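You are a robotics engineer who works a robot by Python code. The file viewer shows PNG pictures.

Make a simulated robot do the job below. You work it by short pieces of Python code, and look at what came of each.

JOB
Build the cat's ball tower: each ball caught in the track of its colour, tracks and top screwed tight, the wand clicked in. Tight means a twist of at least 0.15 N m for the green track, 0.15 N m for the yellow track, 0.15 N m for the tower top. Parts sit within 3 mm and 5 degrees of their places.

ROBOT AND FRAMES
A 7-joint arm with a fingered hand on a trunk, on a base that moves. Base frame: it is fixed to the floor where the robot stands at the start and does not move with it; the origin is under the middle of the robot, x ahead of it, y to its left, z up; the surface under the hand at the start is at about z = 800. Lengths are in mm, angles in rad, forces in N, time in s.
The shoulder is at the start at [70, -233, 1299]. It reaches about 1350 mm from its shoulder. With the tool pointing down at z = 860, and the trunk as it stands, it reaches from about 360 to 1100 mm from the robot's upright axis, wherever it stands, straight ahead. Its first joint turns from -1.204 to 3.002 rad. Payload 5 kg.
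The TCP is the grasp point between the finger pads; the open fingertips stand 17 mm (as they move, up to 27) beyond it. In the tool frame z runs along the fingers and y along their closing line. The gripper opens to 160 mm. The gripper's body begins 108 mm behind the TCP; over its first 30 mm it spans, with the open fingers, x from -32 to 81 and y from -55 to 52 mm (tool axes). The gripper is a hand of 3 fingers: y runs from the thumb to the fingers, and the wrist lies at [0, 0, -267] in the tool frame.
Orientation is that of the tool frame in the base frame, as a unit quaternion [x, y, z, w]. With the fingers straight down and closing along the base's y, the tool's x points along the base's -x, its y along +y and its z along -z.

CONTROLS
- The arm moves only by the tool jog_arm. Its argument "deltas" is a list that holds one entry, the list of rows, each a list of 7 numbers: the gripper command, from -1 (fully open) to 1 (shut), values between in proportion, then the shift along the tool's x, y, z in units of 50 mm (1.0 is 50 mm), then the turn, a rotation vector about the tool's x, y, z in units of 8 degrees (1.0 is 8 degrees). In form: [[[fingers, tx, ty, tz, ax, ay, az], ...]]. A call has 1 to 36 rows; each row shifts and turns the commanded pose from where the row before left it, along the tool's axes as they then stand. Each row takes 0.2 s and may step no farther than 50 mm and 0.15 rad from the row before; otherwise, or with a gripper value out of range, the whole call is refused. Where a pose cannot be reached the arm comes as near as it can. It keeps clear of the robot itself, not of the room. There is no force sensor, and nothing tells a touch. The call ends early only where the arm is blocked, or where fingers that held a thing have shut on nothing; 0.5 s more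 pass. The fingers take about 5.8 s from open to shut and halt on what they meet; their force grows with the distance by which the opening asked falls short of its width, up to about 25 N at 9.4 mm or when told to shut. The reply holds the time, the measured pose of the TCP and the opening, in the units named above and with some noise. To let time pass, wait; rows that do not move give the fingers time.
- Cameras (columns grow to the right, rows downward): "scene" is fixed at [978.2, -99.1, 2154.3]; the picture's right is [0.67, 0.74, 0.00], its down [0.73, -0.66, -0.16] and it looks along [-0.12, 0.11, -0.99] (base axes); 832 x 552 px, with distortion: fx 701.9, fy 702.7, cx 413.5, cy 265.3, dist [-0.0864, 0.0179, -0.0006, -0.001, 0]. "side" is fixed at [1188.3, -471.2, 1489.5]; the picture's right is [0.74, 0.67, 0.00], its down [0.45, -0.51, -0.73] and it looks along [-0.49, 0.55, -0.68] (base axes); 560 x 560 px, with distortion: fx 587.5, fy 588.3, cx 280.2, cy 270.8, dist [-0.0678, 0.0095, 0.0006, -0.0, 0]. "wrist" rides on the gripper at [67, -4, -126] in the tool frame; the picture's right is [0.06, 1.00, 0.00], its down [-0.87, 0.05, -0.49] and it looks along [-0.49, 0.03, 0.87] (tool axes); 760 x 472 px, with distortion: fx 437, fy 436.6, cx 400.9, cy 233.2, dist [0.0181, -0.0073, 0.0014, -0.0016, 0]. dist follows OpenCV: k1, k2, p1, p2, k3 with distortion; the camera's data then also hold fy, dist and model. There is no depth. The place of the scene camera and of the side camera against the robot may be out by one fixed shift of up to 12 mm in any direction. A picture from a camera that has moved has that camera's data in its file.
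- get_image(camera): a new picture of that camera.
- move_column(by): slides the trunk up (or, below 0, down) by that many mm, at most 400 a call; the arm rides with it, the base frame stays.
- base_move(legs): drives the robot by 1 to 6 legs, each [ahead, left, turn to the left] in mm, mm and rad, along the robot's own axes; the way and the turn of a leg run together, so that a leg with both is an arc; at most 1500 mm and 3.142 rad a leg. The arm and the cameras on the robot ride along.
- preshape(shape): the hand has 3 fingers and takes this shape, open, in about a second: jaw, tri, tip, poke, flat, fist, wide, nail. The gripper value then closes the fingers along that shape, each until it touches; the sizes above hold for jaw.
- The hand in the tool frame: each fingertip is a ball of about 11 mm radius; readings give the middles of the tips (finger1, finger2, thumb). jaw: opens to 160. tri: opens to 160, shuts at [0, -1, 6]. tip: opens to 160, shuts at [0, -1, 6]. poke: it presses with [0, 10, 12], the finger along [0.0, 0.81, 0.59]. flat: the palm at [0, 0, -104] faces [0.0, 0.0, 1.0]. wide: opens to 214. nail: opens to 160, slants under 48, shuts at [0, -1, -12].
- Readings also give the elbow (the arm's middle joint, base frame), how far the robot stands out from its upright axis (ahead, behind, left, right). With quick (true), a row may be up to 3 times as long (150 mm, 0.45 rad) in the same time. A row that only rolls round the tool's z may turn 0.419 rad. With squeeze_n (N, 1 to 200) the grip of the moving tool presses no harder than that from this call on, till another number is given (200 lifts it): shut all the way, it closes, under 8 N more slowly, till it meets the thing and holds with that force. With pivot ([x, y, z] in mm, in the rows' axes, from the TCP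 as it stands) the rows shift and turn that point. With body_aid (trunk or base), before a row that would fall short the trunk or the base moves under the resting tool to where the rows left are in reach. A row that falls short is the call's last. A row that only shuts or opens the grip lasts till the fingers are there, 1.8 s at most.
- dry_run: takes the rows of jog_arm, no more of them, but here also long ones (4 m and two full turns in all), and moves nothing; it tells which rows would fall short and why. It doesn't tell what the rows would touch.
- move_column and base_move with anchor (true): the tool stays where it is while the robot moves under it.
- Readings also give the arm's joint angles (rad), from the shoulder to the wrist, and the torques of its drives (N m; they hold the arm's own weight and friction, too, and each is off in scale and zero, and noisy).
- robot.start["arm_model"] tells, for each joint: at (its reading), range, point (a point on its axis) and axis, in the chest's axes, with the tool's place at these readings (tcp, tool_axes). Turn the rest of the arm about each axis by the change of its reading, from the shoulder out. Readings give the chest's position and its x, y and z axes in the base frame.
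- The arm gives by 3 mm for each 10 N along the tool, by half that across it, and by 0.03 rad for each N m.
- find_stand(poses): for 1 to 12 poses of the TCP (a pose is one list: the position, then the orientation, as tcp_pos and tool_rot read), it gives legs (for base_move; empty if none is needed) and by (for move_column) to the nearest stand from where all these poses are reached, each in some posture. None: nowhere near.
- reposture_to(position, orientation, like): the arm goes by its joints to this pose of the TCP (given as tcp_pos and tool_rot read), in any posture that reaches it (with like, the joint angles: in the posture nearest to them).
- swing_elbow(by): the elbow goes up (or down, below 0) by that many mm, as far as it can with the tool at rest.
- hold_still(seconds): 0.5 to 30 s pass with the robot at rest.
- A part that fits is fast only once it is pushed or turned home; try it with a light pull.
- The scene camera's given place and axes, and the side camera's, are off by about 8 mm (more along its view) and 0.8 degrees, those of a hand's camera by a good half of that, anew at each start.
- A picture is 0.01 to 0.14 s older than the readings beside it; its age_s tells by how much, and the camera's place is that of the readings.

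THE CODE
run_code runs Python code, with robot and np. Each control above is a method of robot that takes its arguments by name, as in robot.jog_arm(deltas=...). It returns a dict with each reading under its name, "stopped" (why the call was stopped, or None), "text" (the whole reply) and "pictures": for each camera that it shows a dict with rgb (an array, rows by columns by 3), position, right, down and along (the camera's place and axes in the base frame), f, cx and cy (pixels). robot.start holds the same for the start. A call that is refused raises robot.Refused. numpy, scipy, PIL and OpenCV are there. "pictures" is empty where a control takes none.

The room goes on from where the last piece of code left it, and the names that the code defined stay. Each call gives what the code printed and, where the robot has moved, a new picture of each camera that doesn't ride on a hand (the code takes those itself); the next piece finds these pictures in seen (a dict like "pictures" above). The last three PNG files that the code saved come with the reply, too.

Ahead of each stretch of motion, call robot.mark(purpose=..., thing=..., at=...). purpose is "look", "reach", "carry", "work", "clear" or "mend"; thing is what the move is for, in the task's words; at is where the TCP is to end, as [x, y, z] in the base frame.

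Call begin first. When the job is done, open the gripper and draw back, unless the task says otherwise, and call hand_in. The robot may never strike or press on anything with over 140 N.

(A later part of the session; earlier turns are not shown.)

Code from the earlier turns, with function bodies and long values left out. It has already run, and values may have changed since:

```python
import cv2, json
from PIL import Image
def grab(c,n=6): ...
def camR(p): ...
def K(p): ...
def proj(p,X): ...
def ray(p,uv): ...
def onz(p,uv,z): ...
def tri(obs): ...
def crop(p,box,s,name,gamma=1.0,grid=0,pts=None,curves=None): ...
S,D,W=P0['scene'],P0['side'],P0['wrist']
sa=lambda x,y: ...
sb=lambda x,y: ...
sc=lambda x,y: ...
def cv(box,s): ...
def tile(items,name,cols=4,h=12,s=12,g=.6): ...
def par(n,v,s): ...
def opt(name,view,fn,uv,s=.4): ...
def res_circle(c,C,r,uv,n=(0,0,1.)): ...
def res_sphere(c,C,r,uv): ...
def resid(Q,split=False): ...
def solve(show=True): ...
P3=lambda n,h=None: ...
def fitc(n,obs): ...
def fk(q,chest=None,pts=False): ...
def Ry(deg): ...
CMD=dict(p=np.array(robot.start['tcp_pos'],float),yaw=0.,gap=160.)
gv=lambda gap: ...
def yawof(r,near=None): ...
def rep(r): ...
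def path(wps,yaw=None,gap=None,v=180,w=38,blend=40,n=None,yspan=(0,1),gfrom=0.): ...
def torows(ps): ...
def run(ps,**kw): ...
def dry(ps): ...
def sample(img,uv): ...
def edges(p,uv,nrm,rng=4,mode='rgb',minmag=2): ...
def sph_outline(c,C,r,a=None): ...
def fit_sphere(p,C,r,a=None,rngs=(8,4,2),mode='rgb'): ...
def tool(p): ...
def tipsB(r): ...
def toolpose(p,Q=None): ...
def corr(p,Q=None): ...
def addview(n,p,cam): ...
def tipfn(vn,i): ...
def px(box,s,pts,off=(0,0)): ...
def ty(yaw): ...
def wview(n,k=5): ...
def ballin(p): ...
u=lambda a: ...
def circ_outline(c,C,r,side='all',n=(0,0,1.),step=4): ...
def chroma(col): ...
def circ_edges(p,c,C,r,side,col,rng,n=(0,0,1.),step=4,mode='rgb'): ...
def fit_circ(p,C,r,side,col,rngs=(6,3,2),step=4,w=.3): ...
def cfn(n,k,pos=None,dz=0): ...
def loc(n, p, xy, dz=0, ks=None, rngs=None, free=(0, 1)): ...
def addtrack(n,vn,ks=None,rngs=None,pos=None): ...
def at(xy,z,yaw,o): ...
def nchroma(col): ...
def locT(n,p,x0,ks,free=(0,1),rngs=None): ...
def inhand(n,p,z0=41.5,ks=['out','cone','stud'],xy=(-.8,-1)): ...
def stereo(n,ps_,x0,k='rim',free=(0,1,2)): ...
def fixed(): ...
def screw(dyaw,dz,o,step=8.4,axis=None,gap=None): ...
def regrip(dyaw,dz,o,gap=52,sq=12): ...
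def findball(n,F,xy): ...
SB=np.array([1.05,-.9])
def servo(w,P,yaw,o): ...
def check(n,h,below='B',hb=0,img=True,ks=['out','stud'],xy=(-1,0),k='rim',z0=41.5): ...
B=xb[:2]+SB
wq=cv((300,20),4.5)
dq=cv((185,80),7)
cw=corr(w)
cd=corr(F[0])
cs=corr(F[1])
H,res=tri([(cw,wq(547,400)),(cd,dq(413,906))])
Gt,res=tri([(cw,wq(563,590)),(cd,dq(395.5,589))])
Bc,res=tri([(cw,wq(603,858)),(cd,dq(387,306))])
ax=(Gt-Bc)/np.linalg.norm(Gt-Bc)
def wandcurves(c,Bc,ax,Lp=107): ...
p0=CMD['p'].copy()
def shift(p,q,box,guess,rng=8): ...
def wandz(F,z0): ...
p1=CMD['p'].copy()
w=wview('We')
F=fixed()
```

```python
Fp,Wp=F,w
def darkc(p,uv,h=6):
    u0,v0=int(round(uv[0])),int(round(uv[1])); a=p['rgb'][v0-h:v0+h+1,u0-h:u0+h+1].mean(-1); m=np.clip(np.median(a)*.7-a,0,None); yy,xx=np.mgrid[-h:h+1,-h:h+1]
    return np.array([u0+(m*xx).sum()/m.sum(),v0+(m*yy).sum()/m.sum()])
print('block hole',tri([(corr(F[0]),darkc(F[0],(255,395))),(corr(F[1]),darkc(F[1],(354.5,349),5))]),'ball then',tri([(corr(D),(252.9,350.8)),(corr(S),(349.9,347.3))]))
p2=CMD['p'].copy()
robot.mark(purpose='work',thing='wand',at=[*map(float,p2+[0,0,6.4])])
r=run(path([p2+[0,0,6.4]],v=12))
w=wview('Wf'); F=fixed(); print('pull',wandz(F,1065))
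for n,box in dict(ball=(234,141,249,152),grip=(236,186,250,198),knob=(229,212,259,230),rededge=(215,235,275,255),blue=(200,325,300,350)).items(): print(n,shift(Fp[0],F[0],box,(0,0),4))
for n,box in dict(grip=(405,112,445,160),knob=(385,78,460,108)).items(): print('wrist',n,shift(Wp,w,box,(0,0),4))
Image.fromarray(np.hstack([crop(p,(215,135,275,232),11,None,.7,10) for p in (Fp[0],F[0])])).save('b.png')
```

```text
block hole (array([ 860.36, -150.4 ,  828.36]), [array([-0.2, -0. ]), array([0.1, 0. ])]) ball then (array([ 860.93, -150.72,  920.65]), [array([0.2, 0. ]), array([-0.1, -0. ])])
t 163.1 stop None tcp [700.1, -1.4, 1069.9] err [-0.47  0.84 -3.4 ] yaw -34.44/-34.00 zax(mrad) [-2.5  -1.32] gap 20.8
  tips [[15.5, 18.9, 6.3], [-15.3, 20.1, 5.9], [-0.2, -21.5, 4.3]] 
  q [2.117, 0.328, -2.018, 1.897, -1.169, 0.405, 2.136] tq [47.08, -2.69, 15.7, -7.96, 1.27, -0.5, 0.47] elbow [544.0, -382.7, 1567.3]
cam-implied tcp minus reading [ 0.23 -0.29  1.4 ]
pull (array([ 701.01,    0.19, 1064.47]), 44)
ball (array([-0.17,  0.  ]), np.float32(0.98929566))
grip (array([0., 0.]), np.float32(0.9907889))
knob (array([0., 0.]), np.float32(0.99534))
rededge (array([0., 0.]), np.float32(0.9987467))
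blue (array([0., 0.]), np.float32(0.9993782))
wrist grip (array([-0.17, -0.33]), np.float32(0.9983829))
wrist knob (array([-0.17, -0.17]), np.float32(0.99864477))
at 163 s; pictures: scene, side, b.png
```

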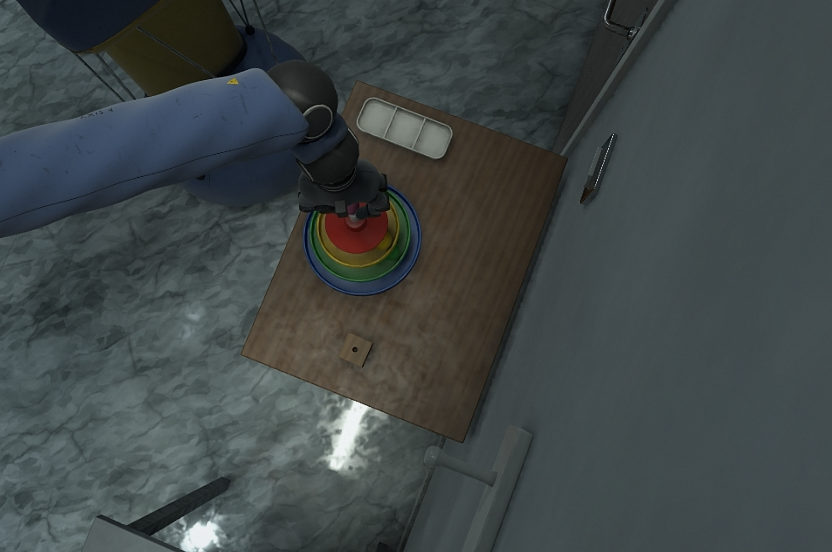

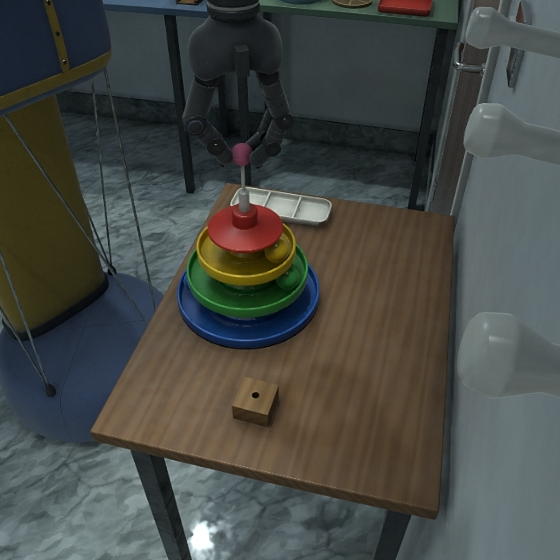

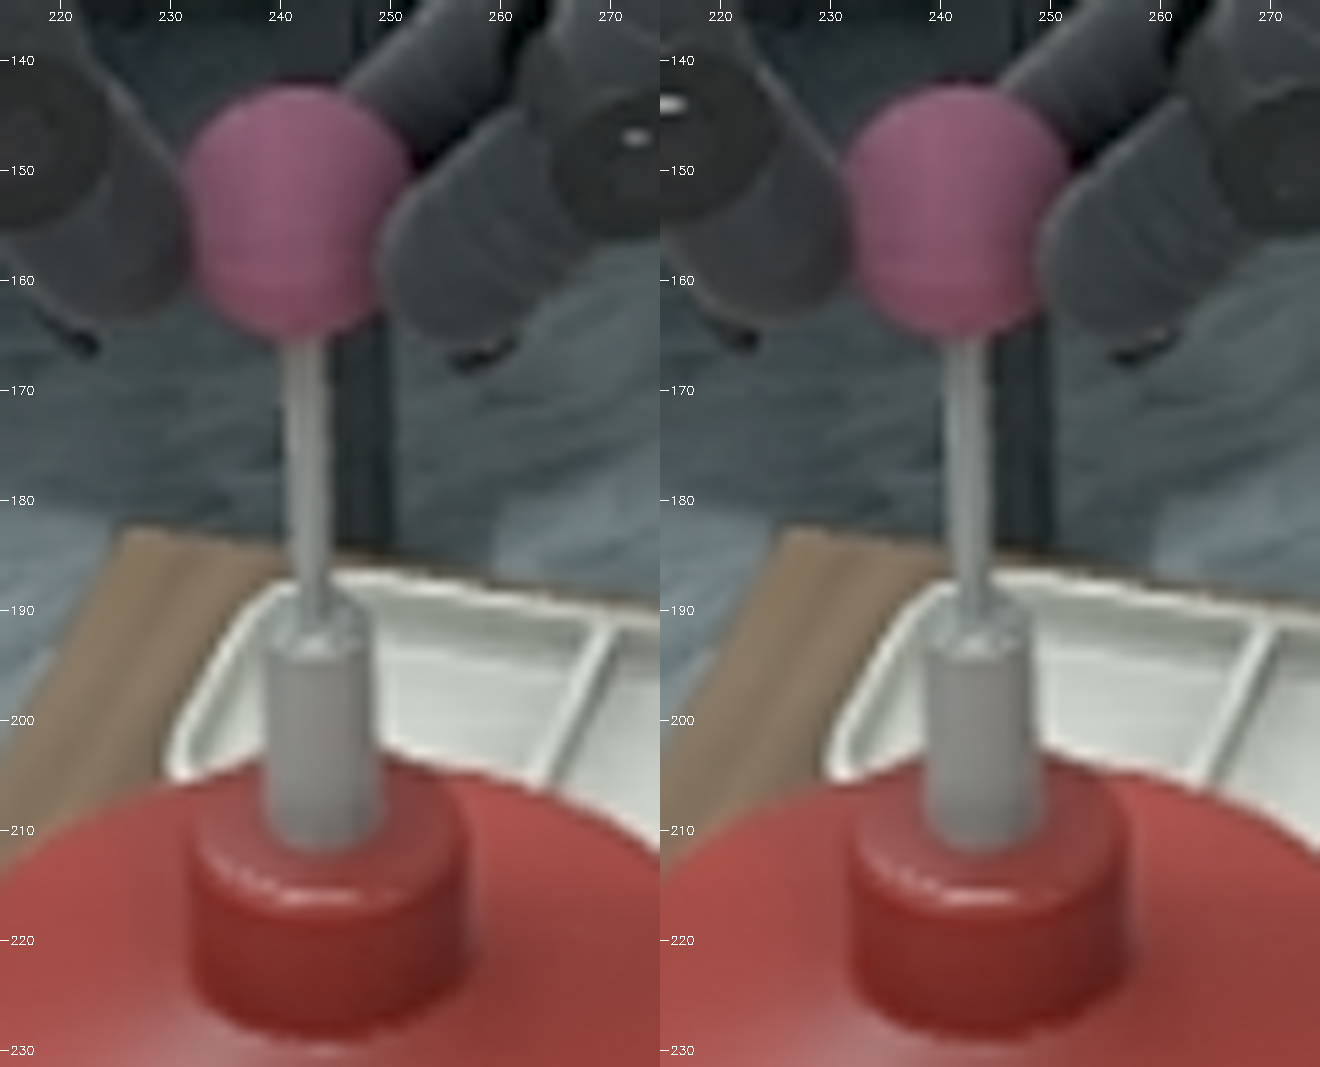

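```python
p3=CMD['p']+[0,0,-2.3]; end=p3+[-75,45,85]
robot.mark(purpose='clear',thing='wand',at=[*map(float,end)])
r=run([(p3,-34,0.),(p3,-34,44.)])
ps=path([p3+[0,0,60],end],gap=110,v=100,blend=25); dry(ps); r=run(ps)
F=fixed(); x0=stereo('B',F,[*(B-SB),-1.5,0,0])[0]; print('B',x0)
for n,h,k in [('G',44.6,'rim'),('Y',90.7,'rim'),('R',137,'out')]: print(n,stereo(n,F,[*x0[:2],h,0,0],k)[0]-x0)
C,e=fit_sphere(F[1],np.r_[701.4,.6,1064.5],15,rngs=(3,2)); C2=wandz(F,1064.5)[0]; print('wand ball',tri([(corr(F[1]),proj(corr(F[1]),C)[0]),(corr(F[0]),proj(corr(F[0]),C2)[0])]))
crop(F[0],(160,125,340,355),5.5,'a.png',.55,20)
crop(F[1],(295,165,430,300),8,'b.png',.5,20)
w=wview('Wz'); crop(w,(0,0,760,472),1.6,'c.png',.6,40)
```

```text
t 164.4 stop None tcp [700.5, -1.6, 1069.5] err [-0.07  0.64 -1.5 ] yaw -34.44/-34.00 zax(mrad) [-0.59 -1.91] gap 43.8
  tips [[15.1, 32.3, 6.0], [-15.3, 32.7, 5.7], [0.0, -33.4, 5.4]] 
  q [2.122, 0.326, -2.025, 1.897, -1.159, 0.405, 2.136] tq [43.99, -1.89, 13.91, -7.08, 0.5, -0.24, 0.43] elbow [542.1, -383.0, 1568.9]
every row is in reach
fingertips at the last pose, as now bent (base frame): [[631.0, 78.0, 1149.0], [655.0, 61.0, 1149.0], [606.0, 15.0, 1150.0]]
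t 166.9 stop None tcp [624.0, 43.6, 1155.2] err [-1.57  0.84 -0.8 ] yaw -34.44/-34.00 zax(mrad) [-0.59 -1.91] gap 108.7
  tips [[14.4, 65.2, 6.8], [-14.8, 64.9, 5.9], [0.1, -66.3, 4.9]] 
  q [2.225, 0.297, -1.897, 1.997, -1.203, 0.513, 2.293] tq [40.75, -0.91, 12.09, -9.1, 0.47, -0.1, 0.17] elbow [513.3, -361.1, 1622.2]
B [700.48   0.61  -1.77   0.     0.  ]
G [ 0.49 -0.37 46.57  0.    0.  ]
Y [ 0.5  -0.36 92.47  0.    0.  ]
R [  1.    -0.71 138.86   0.     0.  ]
wand ball (array([ 700.9 ,   -0.19, 1064.47]), [array([-0.1, -0. ]), array([0.1, 0. ])])
cam-implied tcp minus reading [-0.23 -0.46 -1.37]
at 167 s; pictures: scene, side, a.png, b.png, c.png
```

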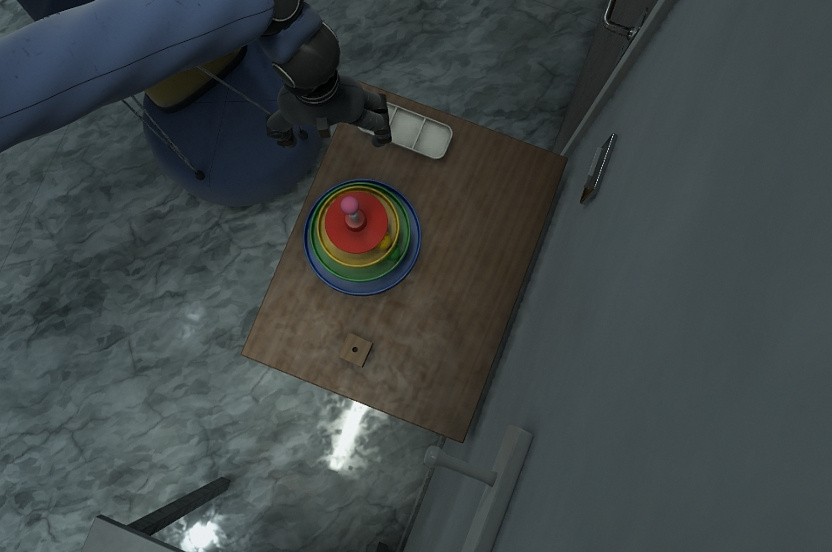

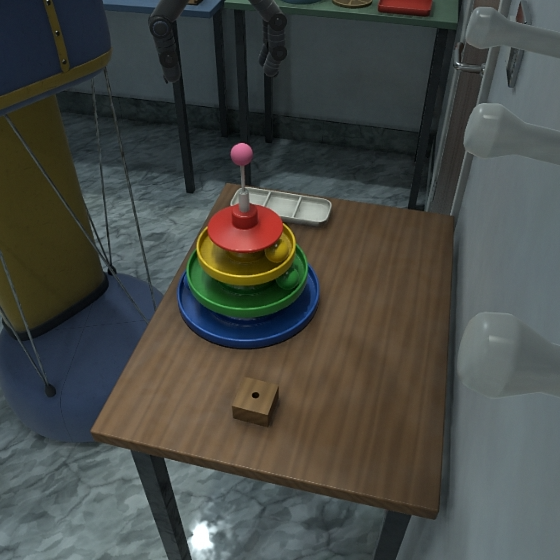

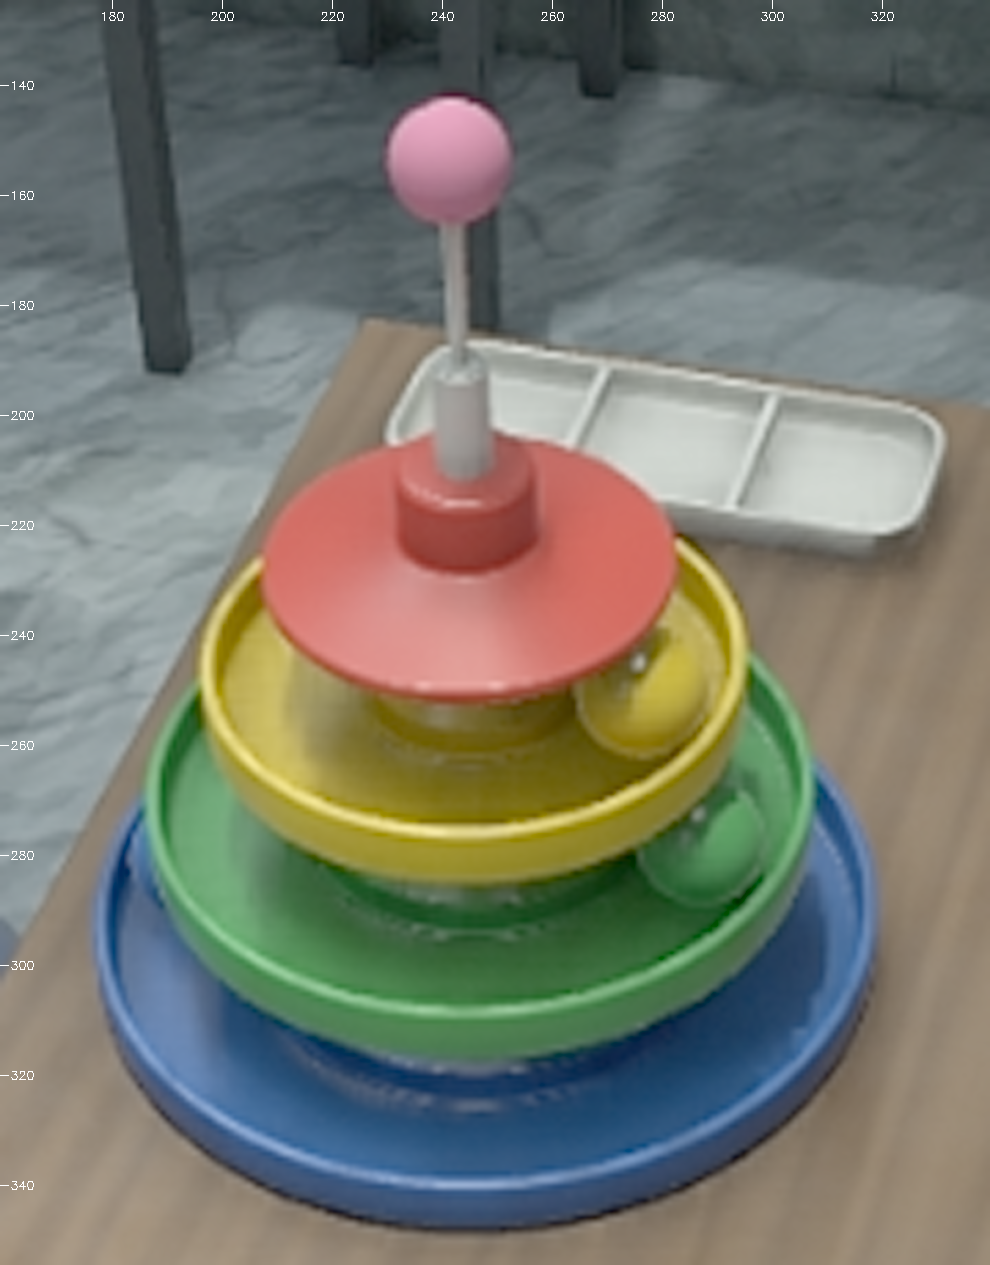

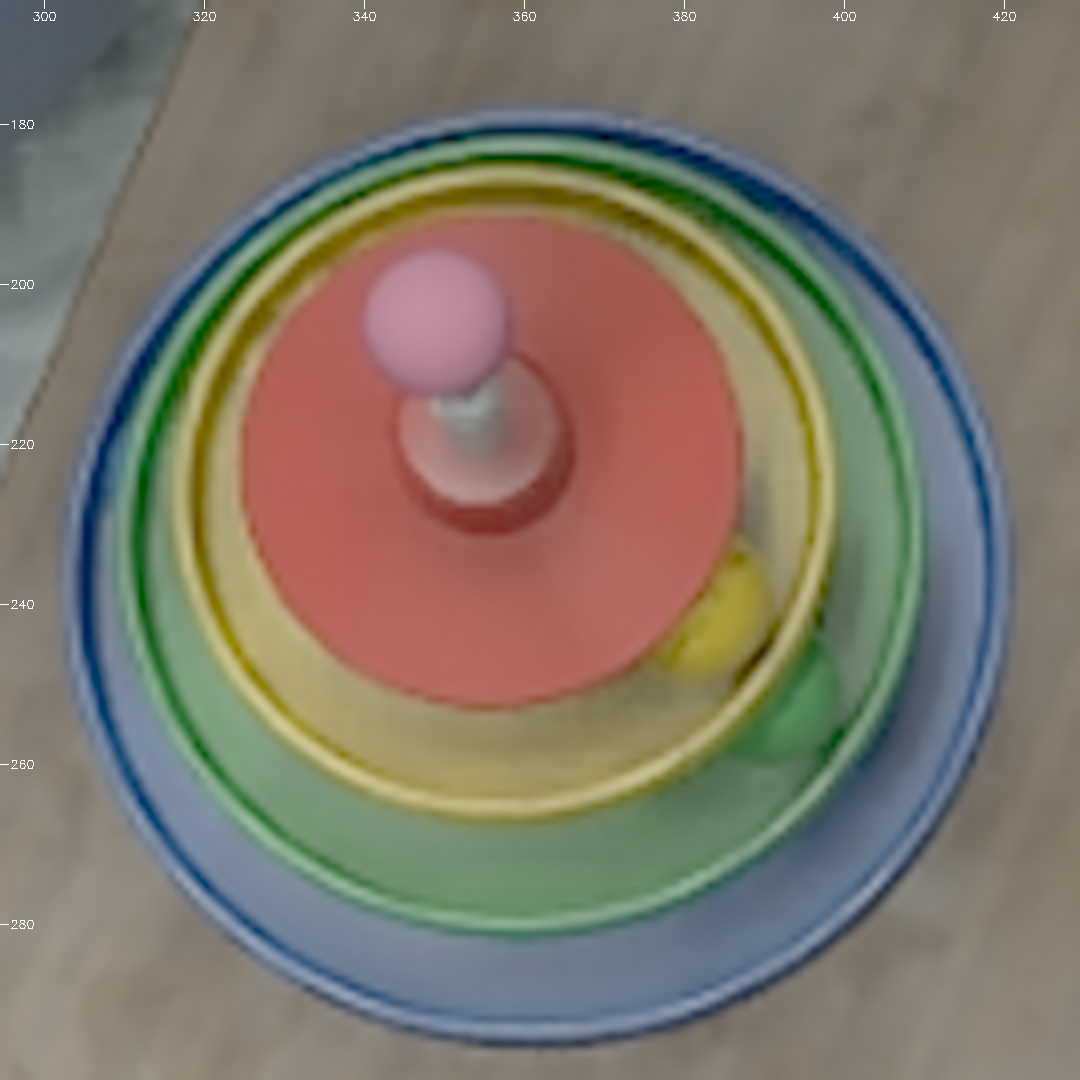

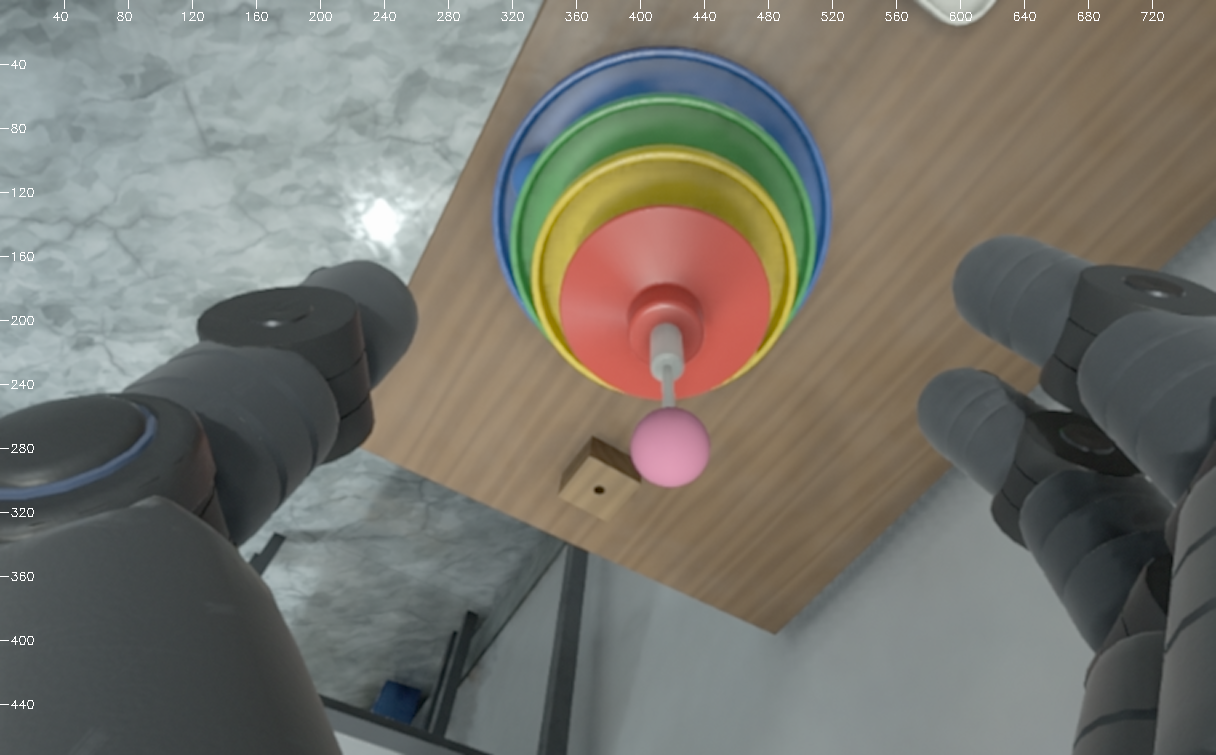

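Request:
hand_in()

```text
Handed in.
```

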